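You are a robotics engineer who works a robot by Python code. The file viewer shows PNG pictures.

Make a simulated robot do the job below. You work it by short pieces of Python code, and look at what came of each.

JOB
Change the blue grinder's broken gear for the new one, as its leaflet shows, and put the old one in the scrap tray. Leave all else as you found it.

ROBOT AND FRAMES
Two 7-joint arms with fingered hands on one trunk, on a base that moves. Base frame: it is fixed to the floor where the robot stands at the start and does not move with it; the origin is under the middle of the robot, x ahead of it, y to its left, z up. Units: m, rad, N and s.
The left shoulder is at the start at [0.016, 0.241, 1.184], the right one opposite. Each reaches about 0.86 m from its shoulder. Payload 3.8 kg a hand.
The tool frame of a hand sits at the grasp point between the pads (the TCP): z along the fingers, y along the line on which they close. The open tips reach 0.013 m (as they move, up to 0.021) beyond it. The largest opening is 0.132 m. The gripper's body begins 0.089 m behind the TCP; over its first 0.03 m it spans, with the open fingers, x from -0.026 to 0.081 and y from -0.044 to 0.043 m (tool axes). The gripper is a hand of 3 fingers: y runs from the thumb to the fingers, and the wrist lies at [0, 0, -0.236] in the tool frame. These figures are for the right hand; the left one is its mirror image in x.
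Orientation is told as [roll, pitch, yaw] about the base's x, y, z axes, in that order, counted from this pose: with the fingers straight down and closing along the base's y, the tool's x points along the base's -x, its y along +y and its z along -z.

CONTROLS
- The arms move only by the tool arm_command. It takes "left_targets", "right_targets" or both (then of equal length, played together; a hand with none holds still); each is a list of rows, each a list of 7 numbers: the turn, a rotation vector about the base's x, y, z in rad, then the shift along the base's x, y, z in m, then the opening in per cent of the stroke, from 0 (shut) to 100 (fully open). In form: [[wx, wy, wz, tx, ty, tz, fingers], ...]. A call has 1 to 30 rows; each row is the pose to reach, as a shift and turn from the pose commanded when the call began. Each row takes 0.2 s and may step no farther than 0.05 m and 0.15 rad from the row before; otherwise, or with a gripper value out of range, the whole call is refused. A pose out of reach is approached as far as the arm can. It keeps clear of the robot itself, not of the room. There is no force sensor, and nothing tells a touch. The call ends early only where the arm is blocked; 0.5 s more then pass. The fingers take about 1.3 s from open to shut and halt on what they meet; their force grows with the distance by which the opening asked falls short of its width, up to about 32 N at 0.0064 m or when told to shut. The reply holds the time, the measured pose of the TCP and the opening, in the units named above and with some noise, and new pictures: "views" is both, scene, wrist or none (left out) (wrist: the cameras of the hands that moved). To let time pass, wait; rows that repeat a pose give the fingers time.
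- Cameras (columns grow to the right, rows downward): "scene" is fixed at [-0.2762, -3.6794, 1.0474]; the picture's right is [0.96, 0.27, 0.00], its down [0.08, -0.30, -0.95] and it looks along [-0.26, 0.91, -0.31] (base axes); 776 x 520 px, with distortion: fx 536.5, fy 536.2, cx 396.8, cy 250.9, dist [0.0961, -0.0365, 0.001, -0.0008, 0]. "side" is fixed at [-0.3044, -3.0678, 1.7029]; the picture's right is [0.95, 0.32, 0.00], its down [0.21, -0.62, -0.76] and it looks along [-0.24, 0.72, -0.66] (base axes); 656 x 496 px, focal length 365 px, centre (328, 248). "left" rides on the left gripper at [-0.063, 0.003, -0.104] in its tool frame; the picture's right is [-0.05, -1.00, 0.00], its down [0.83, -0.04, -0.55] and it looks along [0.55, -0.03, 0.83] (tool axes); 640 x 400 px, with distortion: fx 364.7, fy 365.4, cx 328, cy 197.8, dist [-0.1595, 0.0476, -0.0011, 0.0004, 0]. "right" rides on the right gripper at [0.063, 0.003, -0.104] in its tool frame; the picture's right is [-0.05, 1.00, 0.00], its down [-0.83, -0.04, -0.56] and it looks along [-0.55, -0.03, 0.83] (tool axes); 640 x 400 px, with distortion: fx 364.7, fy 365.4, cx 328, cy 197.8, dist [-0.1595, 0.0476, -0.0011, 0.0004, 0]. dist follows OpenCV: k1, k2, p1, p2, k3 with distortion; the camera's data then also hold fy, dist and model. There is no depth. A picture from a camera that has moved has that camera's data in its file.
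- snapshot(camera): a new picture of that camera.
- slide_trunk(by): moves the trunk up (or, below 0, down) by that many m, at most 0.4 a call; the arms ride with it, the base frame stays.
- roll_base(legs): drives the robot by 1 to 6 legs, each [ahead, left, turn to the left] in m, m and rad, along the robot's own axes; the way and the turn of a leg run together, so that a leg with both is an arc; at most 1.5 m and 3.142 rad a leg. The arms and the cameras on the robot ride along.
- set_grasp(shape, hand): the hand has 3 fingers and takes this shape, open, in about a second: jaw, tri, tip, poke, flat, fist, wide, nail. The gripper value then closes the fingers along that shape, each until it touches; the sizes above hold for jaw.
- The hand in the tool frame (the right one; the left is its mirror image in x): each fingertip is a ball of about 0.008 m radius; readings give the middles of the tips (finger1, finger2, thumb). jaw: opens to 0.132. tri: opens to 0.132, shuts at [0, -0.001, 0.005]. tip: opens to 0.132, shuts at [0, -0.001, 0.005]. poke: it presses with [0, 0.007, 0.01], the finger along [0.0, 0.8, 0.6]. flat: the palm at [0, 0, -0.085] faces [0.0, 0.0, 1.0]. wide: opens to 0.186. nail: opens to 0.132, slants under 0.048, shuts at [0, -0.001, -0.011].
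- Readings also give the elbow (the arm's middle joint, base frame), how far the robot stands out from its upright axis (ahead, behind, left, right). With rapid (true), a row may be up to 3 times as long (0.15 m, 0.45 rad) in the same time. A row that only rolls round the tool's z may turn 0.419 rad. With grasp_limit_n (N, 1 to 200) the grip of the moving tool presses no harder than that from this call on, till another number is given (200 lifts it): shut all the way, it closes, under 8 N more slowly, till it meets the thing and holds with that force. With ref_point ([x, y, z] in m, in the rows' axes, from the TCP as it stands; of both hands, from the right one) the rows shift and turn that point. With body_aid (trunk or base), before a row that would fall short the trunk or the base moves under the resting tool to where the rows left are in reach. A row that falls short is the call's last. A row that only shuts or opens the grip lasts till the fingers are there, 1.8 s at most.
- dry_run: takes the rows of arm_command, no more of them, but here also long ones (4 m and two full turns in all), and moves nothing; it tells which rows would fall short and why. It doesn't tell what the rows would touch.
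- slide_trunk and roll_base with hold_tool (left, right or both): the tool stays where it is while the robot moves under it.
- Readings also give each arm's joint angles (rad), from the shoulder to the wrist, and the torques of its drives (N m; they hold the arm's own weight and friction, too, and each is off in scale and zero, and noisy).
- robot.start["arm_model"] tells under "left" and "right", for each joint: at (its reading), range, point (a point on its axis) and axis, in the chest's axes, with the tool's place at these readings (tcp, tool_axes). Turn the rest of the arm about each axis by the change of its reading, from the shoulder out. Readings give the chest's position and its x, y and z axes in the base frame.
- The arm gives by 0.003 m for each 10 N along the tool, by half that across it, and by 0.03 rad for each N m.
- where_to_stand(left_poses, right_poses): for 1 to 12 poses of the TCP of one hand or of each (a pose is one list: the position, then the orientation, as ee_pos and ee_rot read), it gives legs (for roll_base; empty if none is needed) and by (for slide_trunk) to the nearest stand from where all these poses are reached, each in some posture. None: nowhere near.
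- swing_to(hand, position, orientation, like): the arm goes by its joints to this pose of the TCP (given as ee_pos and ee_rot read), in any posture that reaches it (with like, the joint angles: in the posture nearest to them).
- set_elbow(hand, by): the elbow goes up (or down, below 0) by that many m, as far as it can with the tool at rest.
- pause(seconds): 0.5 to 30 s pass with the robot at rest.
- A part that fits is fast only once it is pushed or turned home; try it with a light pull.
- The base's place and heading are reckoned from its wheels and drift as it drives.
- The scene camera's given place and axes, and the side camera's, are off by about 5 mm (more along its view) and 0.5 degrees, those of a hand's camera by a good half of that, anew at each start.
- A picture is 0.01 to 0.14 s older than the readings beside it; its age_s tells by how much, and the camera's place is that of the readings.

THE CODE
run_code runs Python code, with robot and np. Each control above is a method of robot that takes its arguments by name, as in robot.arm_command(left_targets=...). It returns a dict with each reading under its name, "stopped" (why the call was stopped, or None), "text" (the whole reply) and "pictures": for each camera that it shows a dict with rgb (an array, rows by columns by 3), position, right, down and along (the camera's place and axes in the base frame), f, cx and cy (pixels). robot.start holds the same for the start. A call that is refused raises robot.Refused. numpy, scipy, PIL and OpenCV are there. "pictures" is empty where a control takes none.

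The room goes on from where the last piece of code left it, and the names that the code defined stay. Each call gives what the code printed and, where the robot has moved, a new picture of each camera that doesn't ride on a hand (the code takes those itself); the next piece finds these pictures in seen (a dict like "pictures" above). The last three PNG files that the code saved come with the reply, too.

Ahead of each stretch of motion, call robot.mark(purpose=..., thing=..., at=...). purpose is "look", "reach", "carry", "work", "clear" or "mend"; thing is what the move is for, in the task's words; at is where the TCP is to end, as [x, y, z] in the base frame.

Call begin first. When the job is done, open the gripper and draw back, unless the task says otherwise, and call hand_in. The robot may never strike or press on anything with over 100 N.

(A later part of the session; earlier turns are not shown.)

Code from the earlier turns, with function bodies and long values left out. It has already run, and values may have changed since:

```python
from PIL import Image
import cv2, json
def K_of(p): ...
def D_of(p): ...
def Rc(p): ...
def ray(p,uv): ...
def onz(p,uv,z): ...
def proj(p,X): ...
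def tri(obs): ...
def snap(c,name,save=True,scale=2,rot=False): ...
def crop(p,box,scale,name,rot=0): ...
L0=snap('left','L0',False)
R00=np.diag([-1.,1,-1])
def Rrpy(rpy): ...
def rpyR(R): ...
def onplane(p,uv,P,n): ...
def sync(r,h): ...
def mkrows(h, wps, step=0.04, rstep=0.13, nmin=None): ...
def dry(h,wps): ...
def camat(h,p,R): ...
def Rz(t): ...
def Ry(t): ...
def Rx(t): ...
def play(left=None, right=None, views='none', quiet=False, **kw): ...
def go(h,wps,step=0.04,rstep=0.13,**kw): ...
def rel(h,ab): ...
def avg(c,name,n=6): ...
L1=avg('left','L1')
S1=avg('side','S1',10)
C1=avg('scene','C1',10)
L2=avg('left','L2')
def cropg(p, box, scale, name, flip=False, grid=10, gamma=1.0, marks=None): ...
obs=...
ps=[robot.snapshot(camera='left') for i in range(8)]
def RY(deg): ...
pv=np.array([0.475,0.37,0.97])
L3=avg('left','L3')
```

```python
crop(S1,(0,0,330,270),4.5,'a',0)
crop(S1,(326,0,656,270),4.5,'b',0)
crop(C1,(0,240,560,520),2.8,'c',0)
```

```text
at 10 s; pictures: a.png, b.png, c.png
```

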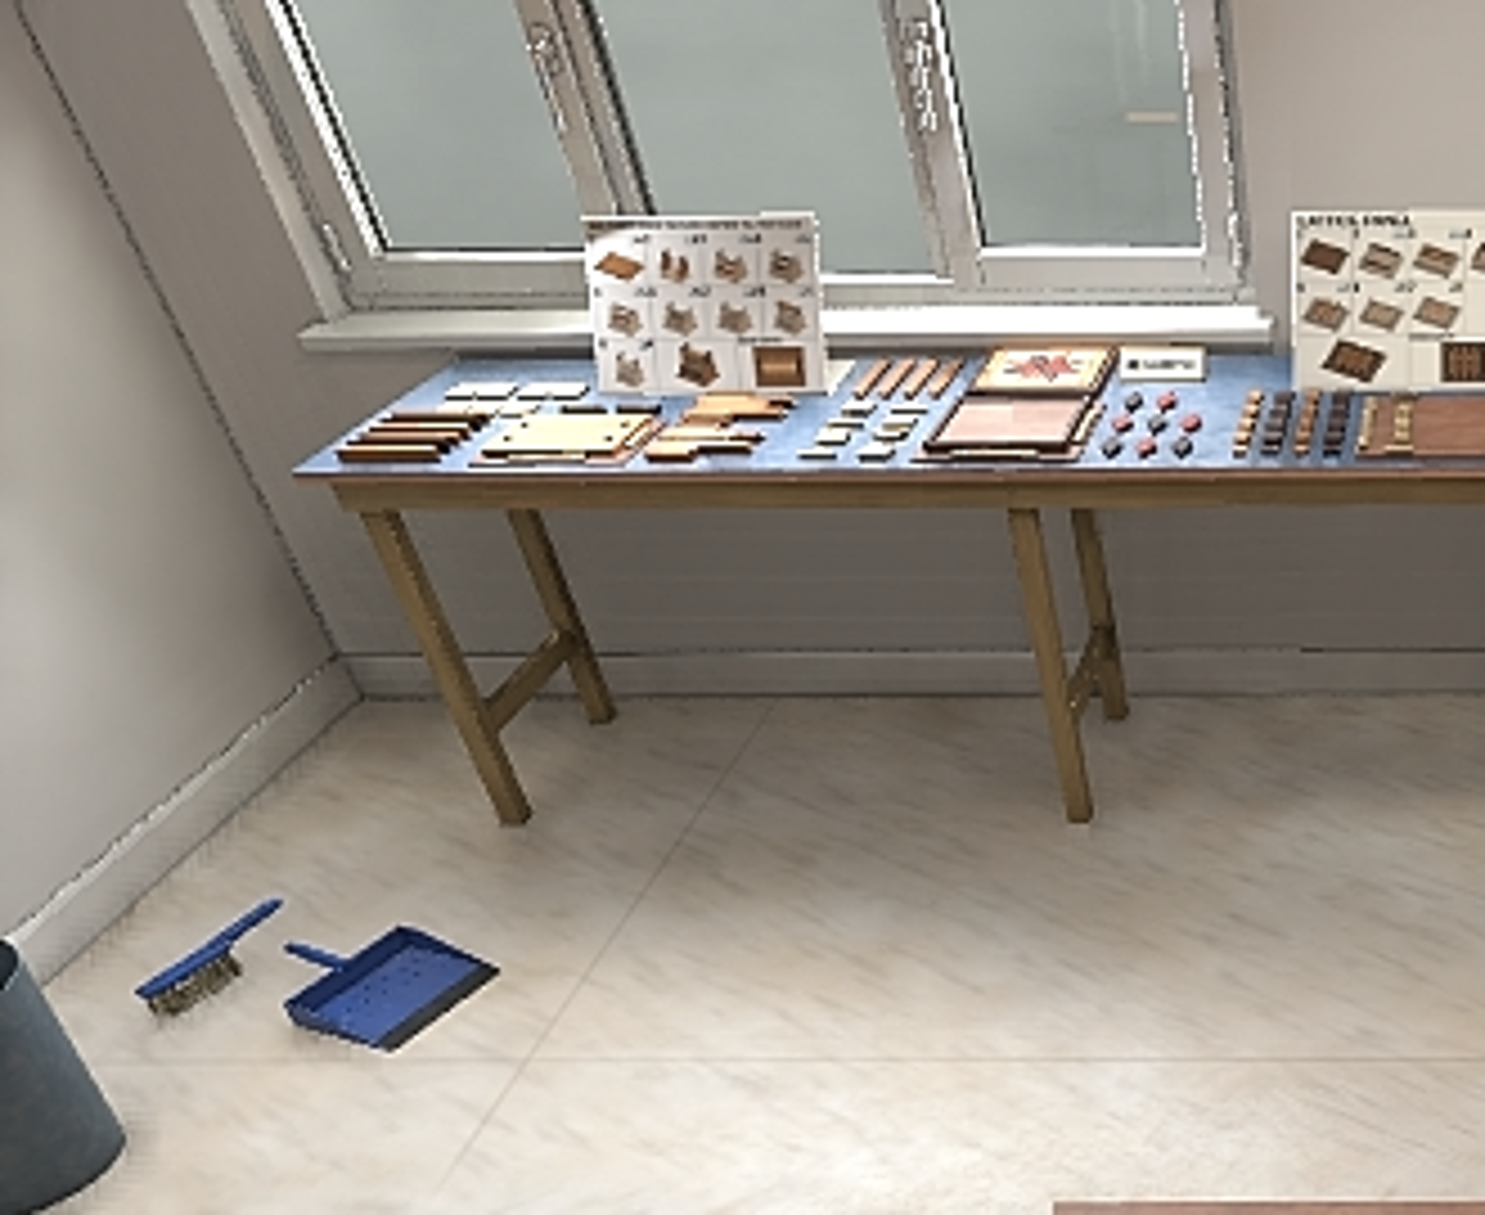

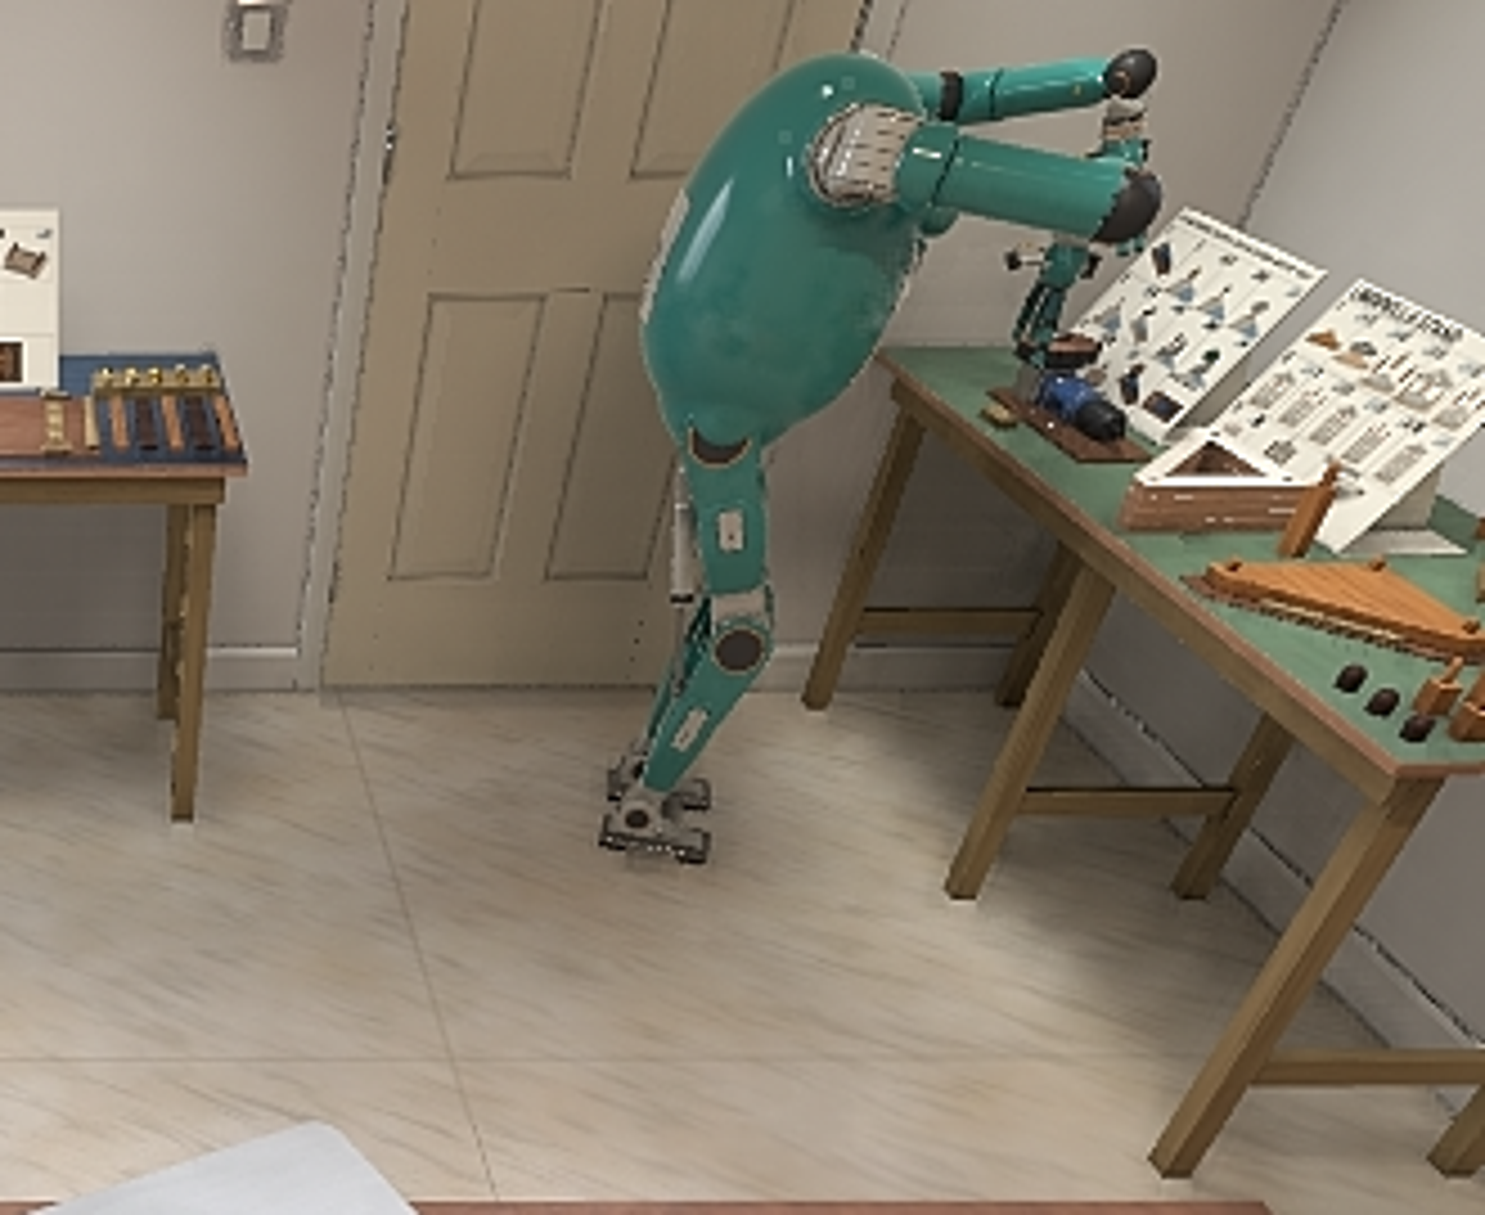

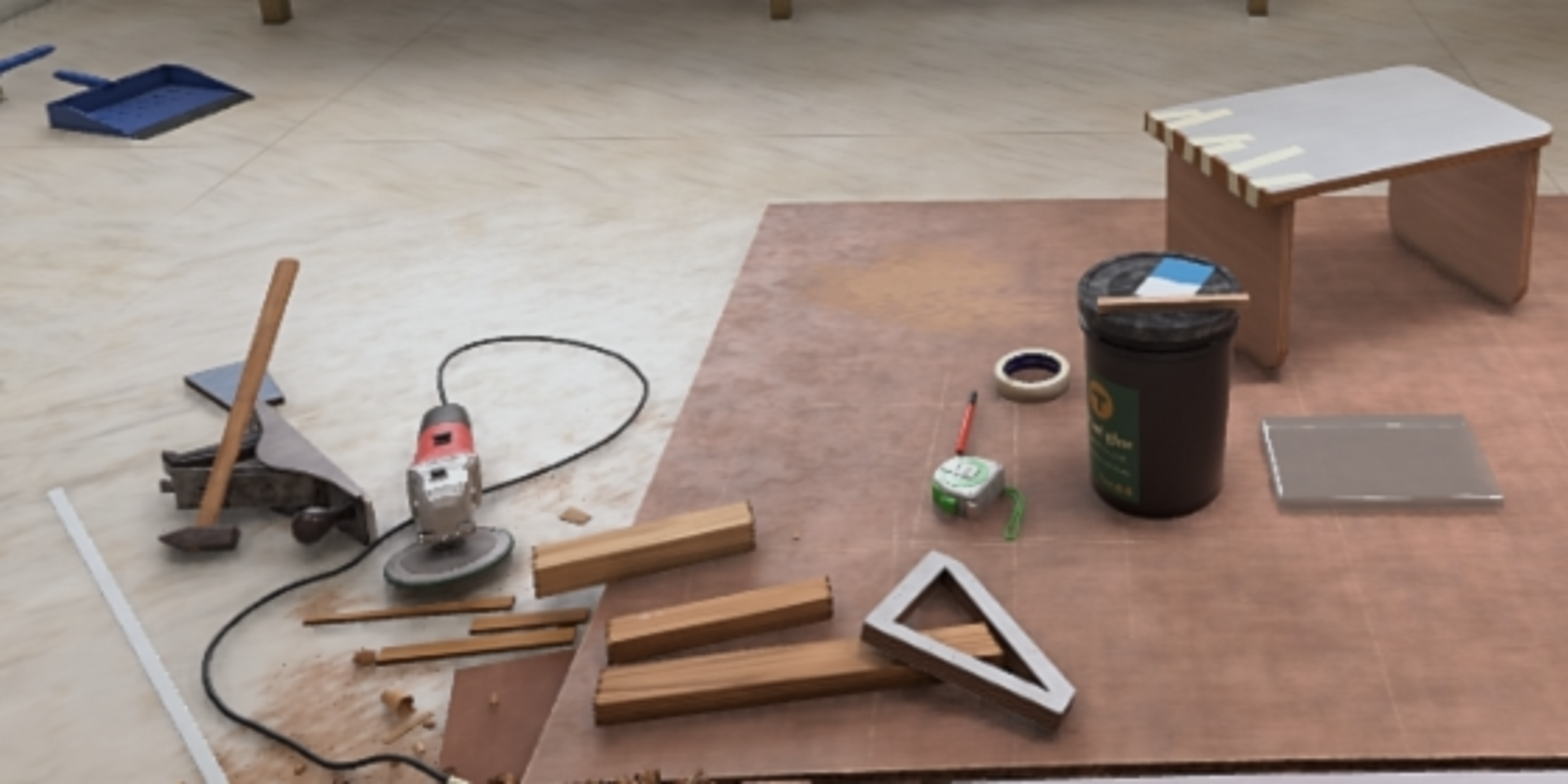

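```python
for pv,hd,pt in [((0.36,-0.40,1.02),-90,55),((0.45,-0.35,1.05),-85,55),((0.30,-0.55,1.05),-100,58)]:
    Rv=Rz(np.radians(hd))@Ry(-np.radians(pt))@R00
    print(camat('right',np.array(pv),Rv))
    dry('right',[((0.37,-0.08,0.96),Rz(np.radians(hd/3))@Ry(-np.radians(pt/4))@R00,100),(pv,Rv,100)])
```

```text
(array([ 0.363 , -0.2787,  1.028 ]), array([-0.03  , -0.9954, -0.0255]))
every row is in reach
right fingertips at the last pose, as now bent (base frame): [[0.436, -0.397, 1.007], [0.436, -0.411, 1.026], [0.287, -0.403, 1.017]]
(array([ 0.4424, -0.2289,  1.058 ]), array([ 0.0569, -0.9942, -0.0255]))
every row is in reach
right fingertips at the last pose, as now bent (base frame): [[0.525, -0.34, 1.037], [0.526, -0.354, 1.056], [0.377, -0.359, 1.047]]
(array([ 0.3241, -0.4308,  1.0517]), array([-0.2024, -0.975 ,  0.0266]))
every row is in reach
right fingertips at the last pose, as now bent (base frame): [[0.375, -0.56, 1.037], [0.373, -0.573, 1.057], [0.227, -0.54, 1.047]]
at 10 s; pictures: scene, side
```

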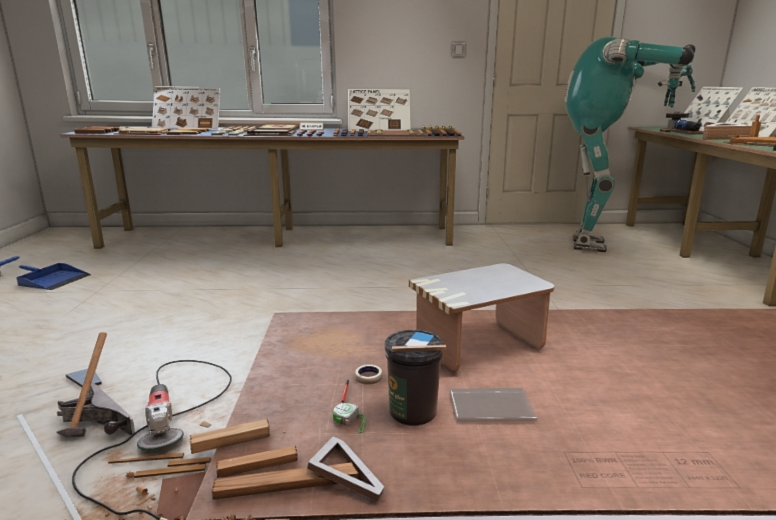

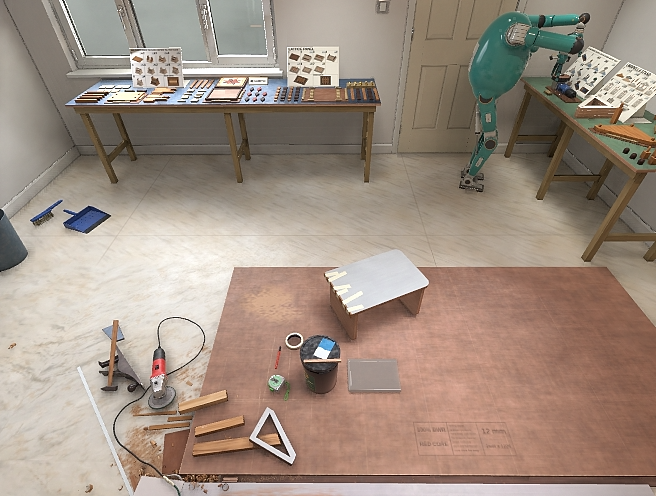

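```python
pv,hd,pt=(0.40,-0.36,1.05),-90,52
Rv=Rz(np.radians(hd))@Ry(-np.radians(pt))@R00
robot.mark(purpose='look',thing="new gear and scrap tray",at=list(pv))
go('right',[((0.375,-0.07,0.96),Rz(np.radians(hd/3))@Ry(-np.radians(pt/4))@R00,100),(pv,Rv,100)],step=0.045,rstep=0.14)
R2=avg('right','R2'); crop(R2['rgb'][::-1,::-1].copy(),(0,0,640,400),2.4,'a')
```

```text
right t 13.2 pos [ 0.4036 -0.3589  1.0494] rot [ 0.001 -0.903 -1.574] err mm [ 3.6  1.1 -0.6] rerr [ 0.005 -0.001 -0.002] w 0.1319 
  q [2.112, 1.038, -2.091, 1.997, 1.552, -1.812, 1.189] 
  tau [14.45, 1.58, 4.52, -1.34, -0.36, -0.72, 0.06]
at 13 s; pictures: scene, side, a.png
```

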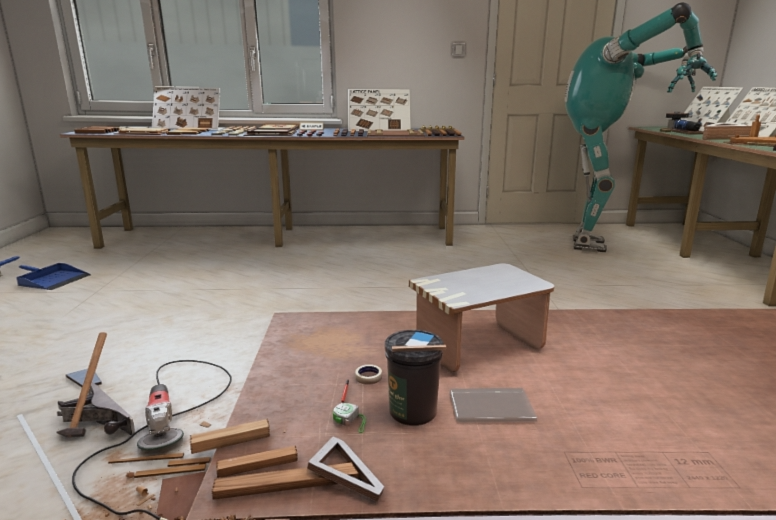

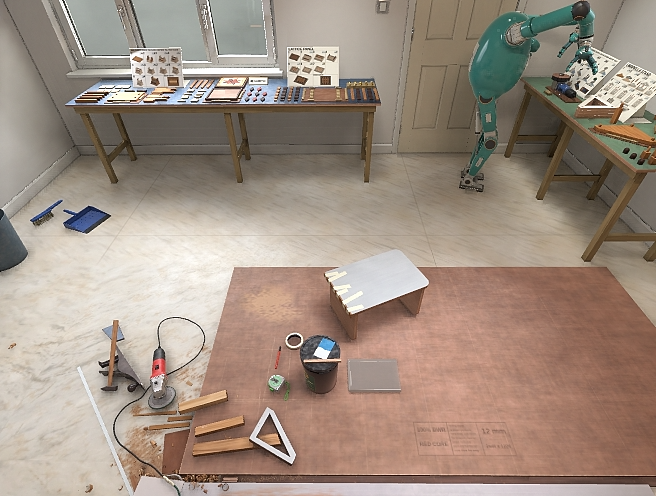

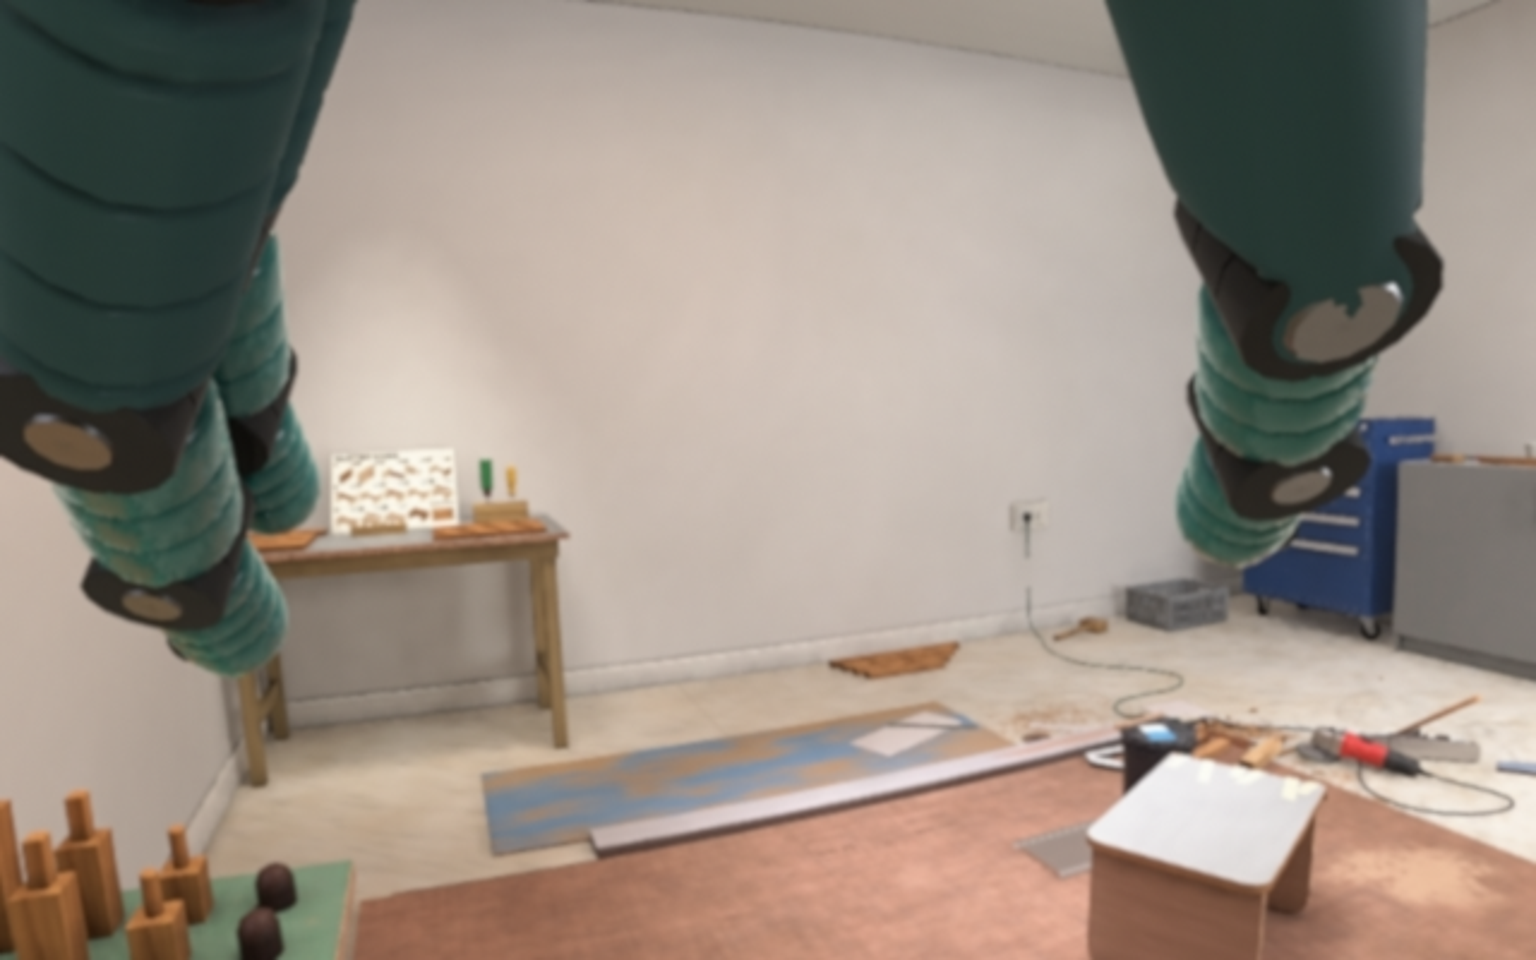

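```python
im=R2['rgb'][::-1,::-1].copy()
crop(im,(90,175,250,255),9,'a'); crop(im,(460,150,640,290),7,'b')
for n,uv in dict(benchleg=(562,745),benchleg2=(257,783),cab=(1396,648),cab2=(1535,676),chest=(1370,637),crate=(1170,628),ply=(358,900),sheet=(490,853)).items():
    print(n,onz(R2,(639.5-uv[0]/2.4,399.5-uv[1]/2.4),0))
for n,uv in dict(plyFL=(233,267),plyFR=(607,267),plyNL=(180,474),stool=(352,338),stool2=(417,313),bin=(12,260),b2L=(115,181),b2R=(367,181),b1=(585,260),tray=(374,375),dustpan=(88,218)).items(): print(n,onz(S1,uv,0))
```

```text
benchleg [ 0.9781 -3.0452  0.    ]
benchleg2 [ 1.905  -2.7695  0.    ]
cab [-2.3889 -3.4374  0.    ]
cab2 [-2.5926 -2.9624  0.    ]
chest [-2.4111 -3.6225  0.    ]
crate [-1.6598 -4.04    0.    ]
ply [ 1.2912 -2.0799  0.    ]
sheet [ 1.0338 -2.3018  0.    ]
plyFL [-1.4691 -1.5902  0.    ]
plyFR [ 0.9174 -0.7965  0.    ]
plyNL [-1.0555 -2.7587  0.    ]
stool [-0.5575 -1.885   0.    ]
stool2 [-0.2399 -1.5942  0.    ]
bin [-2.9441 -2.0078  0.    ]
b2L [-3.0449 -0.9334  0.    ]
b2R [-0.8817 -0.214   0.    ]
b1 [ 0.7901 -0.7658  0.    ]
tray [-0.3913 -2.0654  0.    ]
dustpan [-2.832  -1.4577  0.    ]
at 13 s; pictures: a.png, b.png
```

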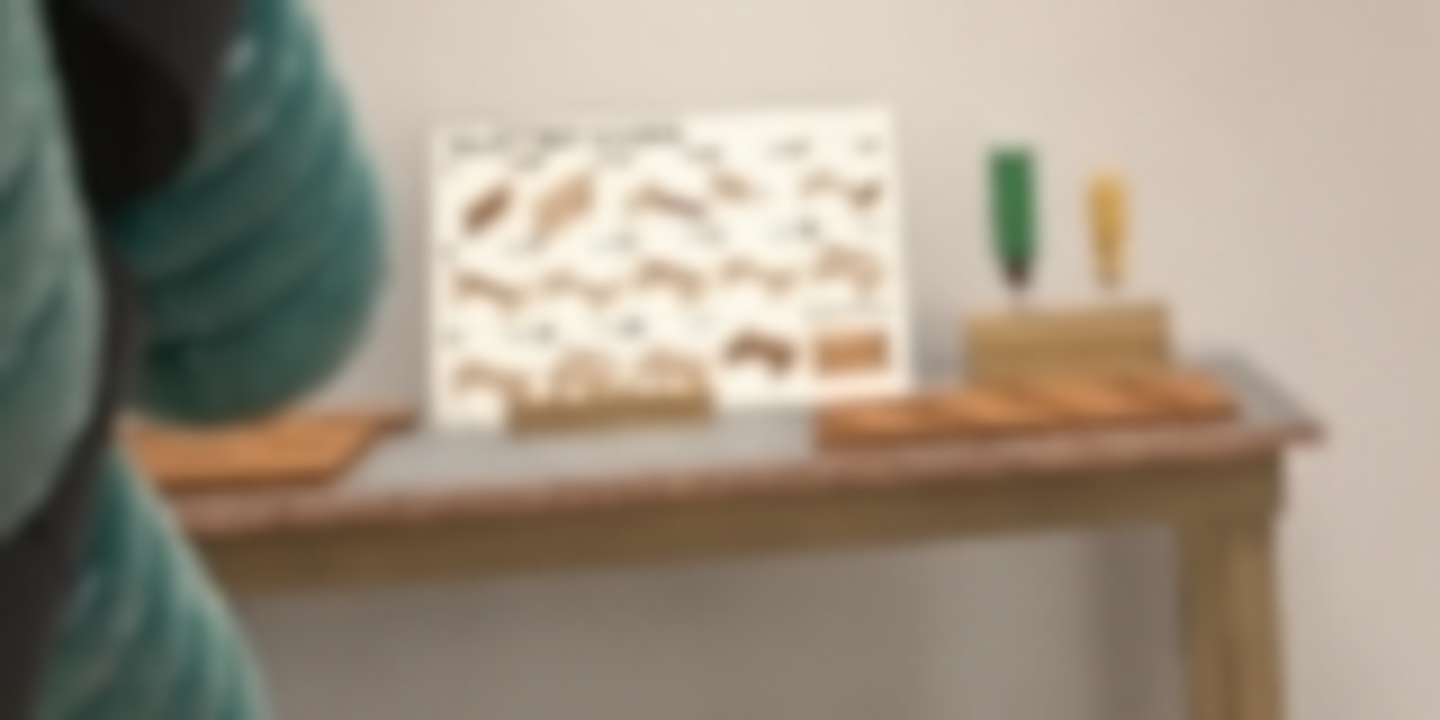

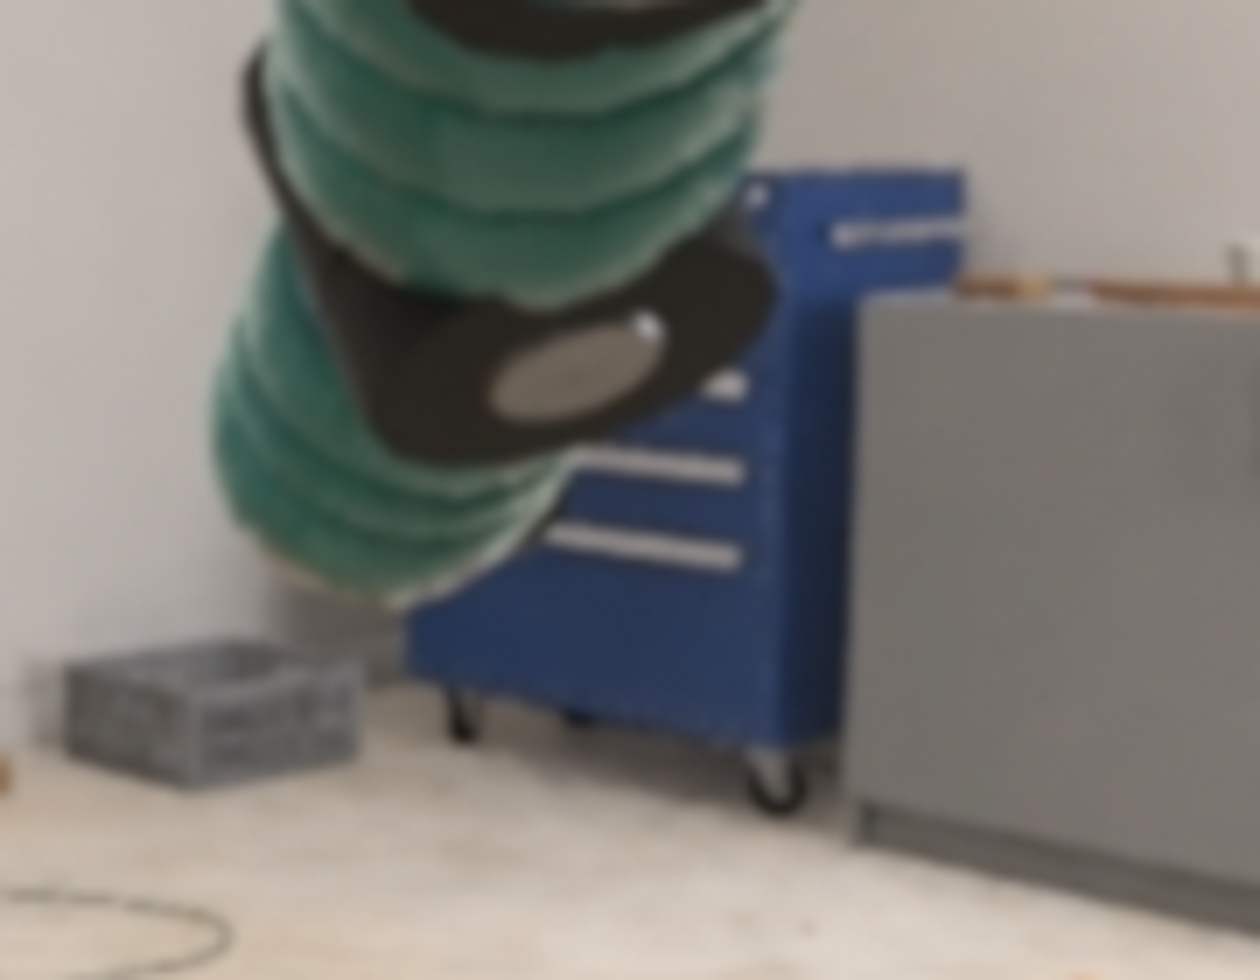

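```python
pv,hd,pt=(0.27,-0.42,1.08),-133,52
Rv=Rz(np.radians(hd))@Ry(-np.radians(pt))@R00
r=dry('right',[(pv,Rv,100)])
if 'fall short' not in r['text']:
    robot.mark(purpose='look',thing="new gear and scrap tray",at=list(pv))
    go('right',[(pv,Rv,100)],step=0.045,rstep=0.14)
    R3=avg('right','R3',12); im=R3['rgb'][::-1,::-1].copy(); crop(im,(0,0,640,400),2.4,'a'); crop(im,(220,140,460,290),6,'b')
```

```text
every row is in reach
right fingertips at the last pose, as now bent (base frame): [[0.328, -0.468, 1.067], [0.318, -0.478, 1.086], [0.215, -0.371, 1.077]]
right t 14.9 pos [ 0.2729 -0.4197  1.0797] rot [-0.005 -0.905 -2.315] err mm [ 2.9  0.3 -0.3] rerr [0.004 0.001 0.002] w 0.1319 
  q [2.197, 1.356, -2.192, 2.019, 1.936, -1.991, 1.576] 
  tau [11.04, -1.95, 4.29, -1.61, -0.11, -0.77, 0.01]
at 15 s; pictures: scene, side, a.png, b.png
```

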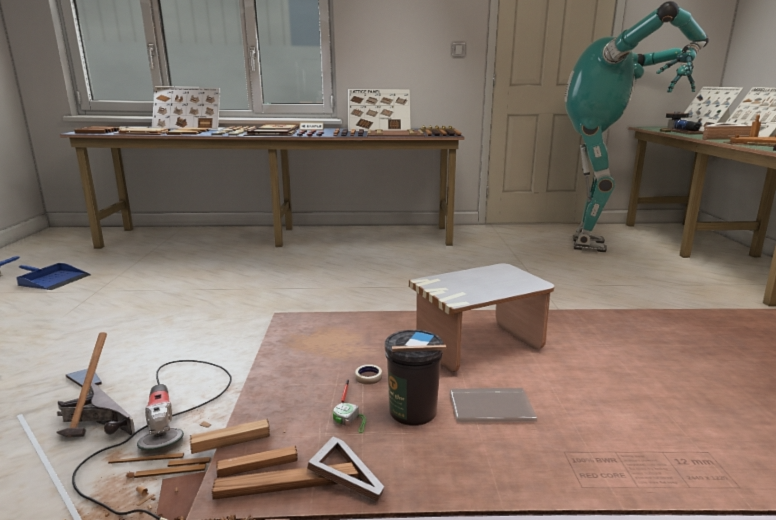

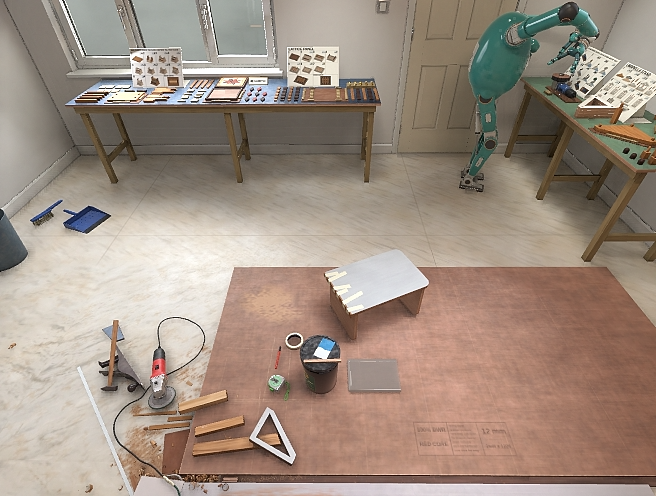

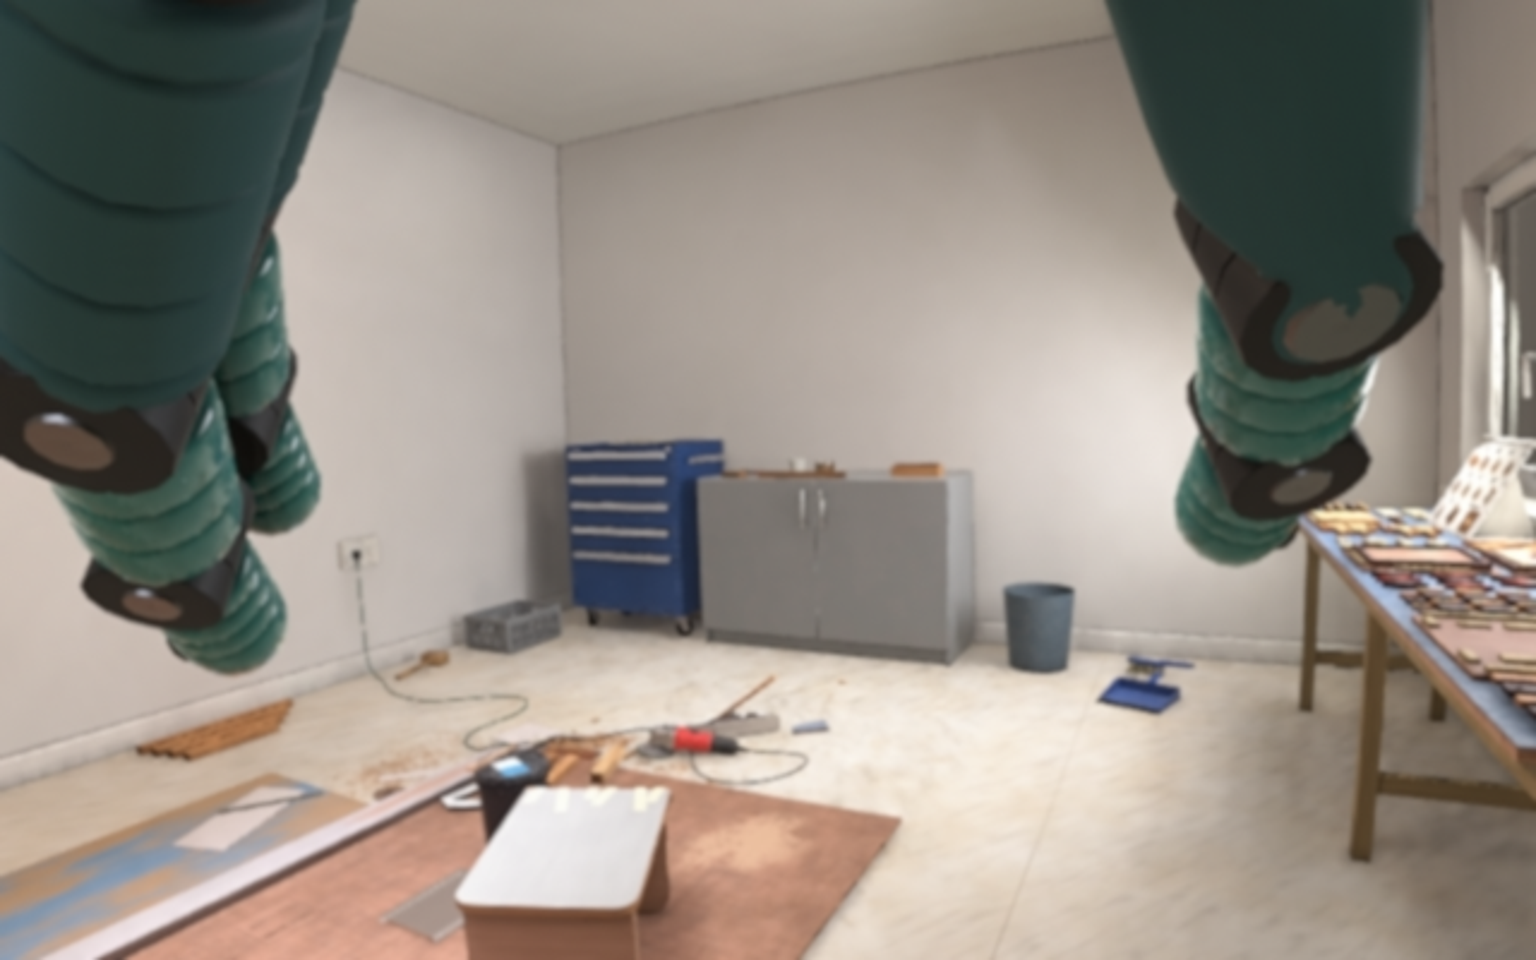

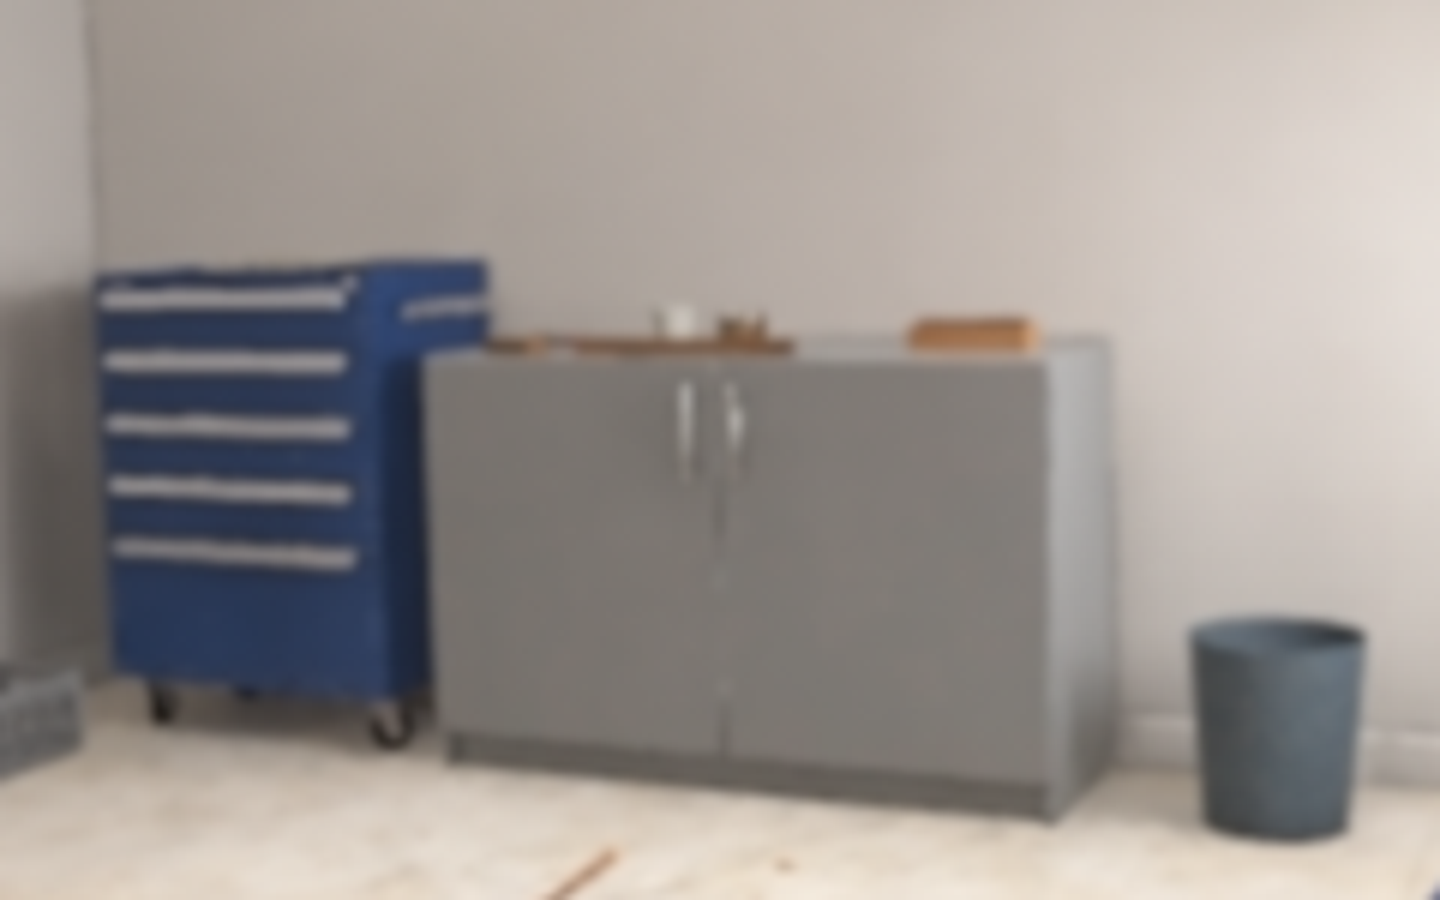

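```python
cropg(L3,(205,0,430,185),6,'a',flip=True)
cropg(L3,(170,95,400,300),5,'b',flip=True)
cropg(L2,(20,0,300,170),5,'c',flip=True)
```

```text
at 15 s; pictures: a.png, b.png, c.png
```

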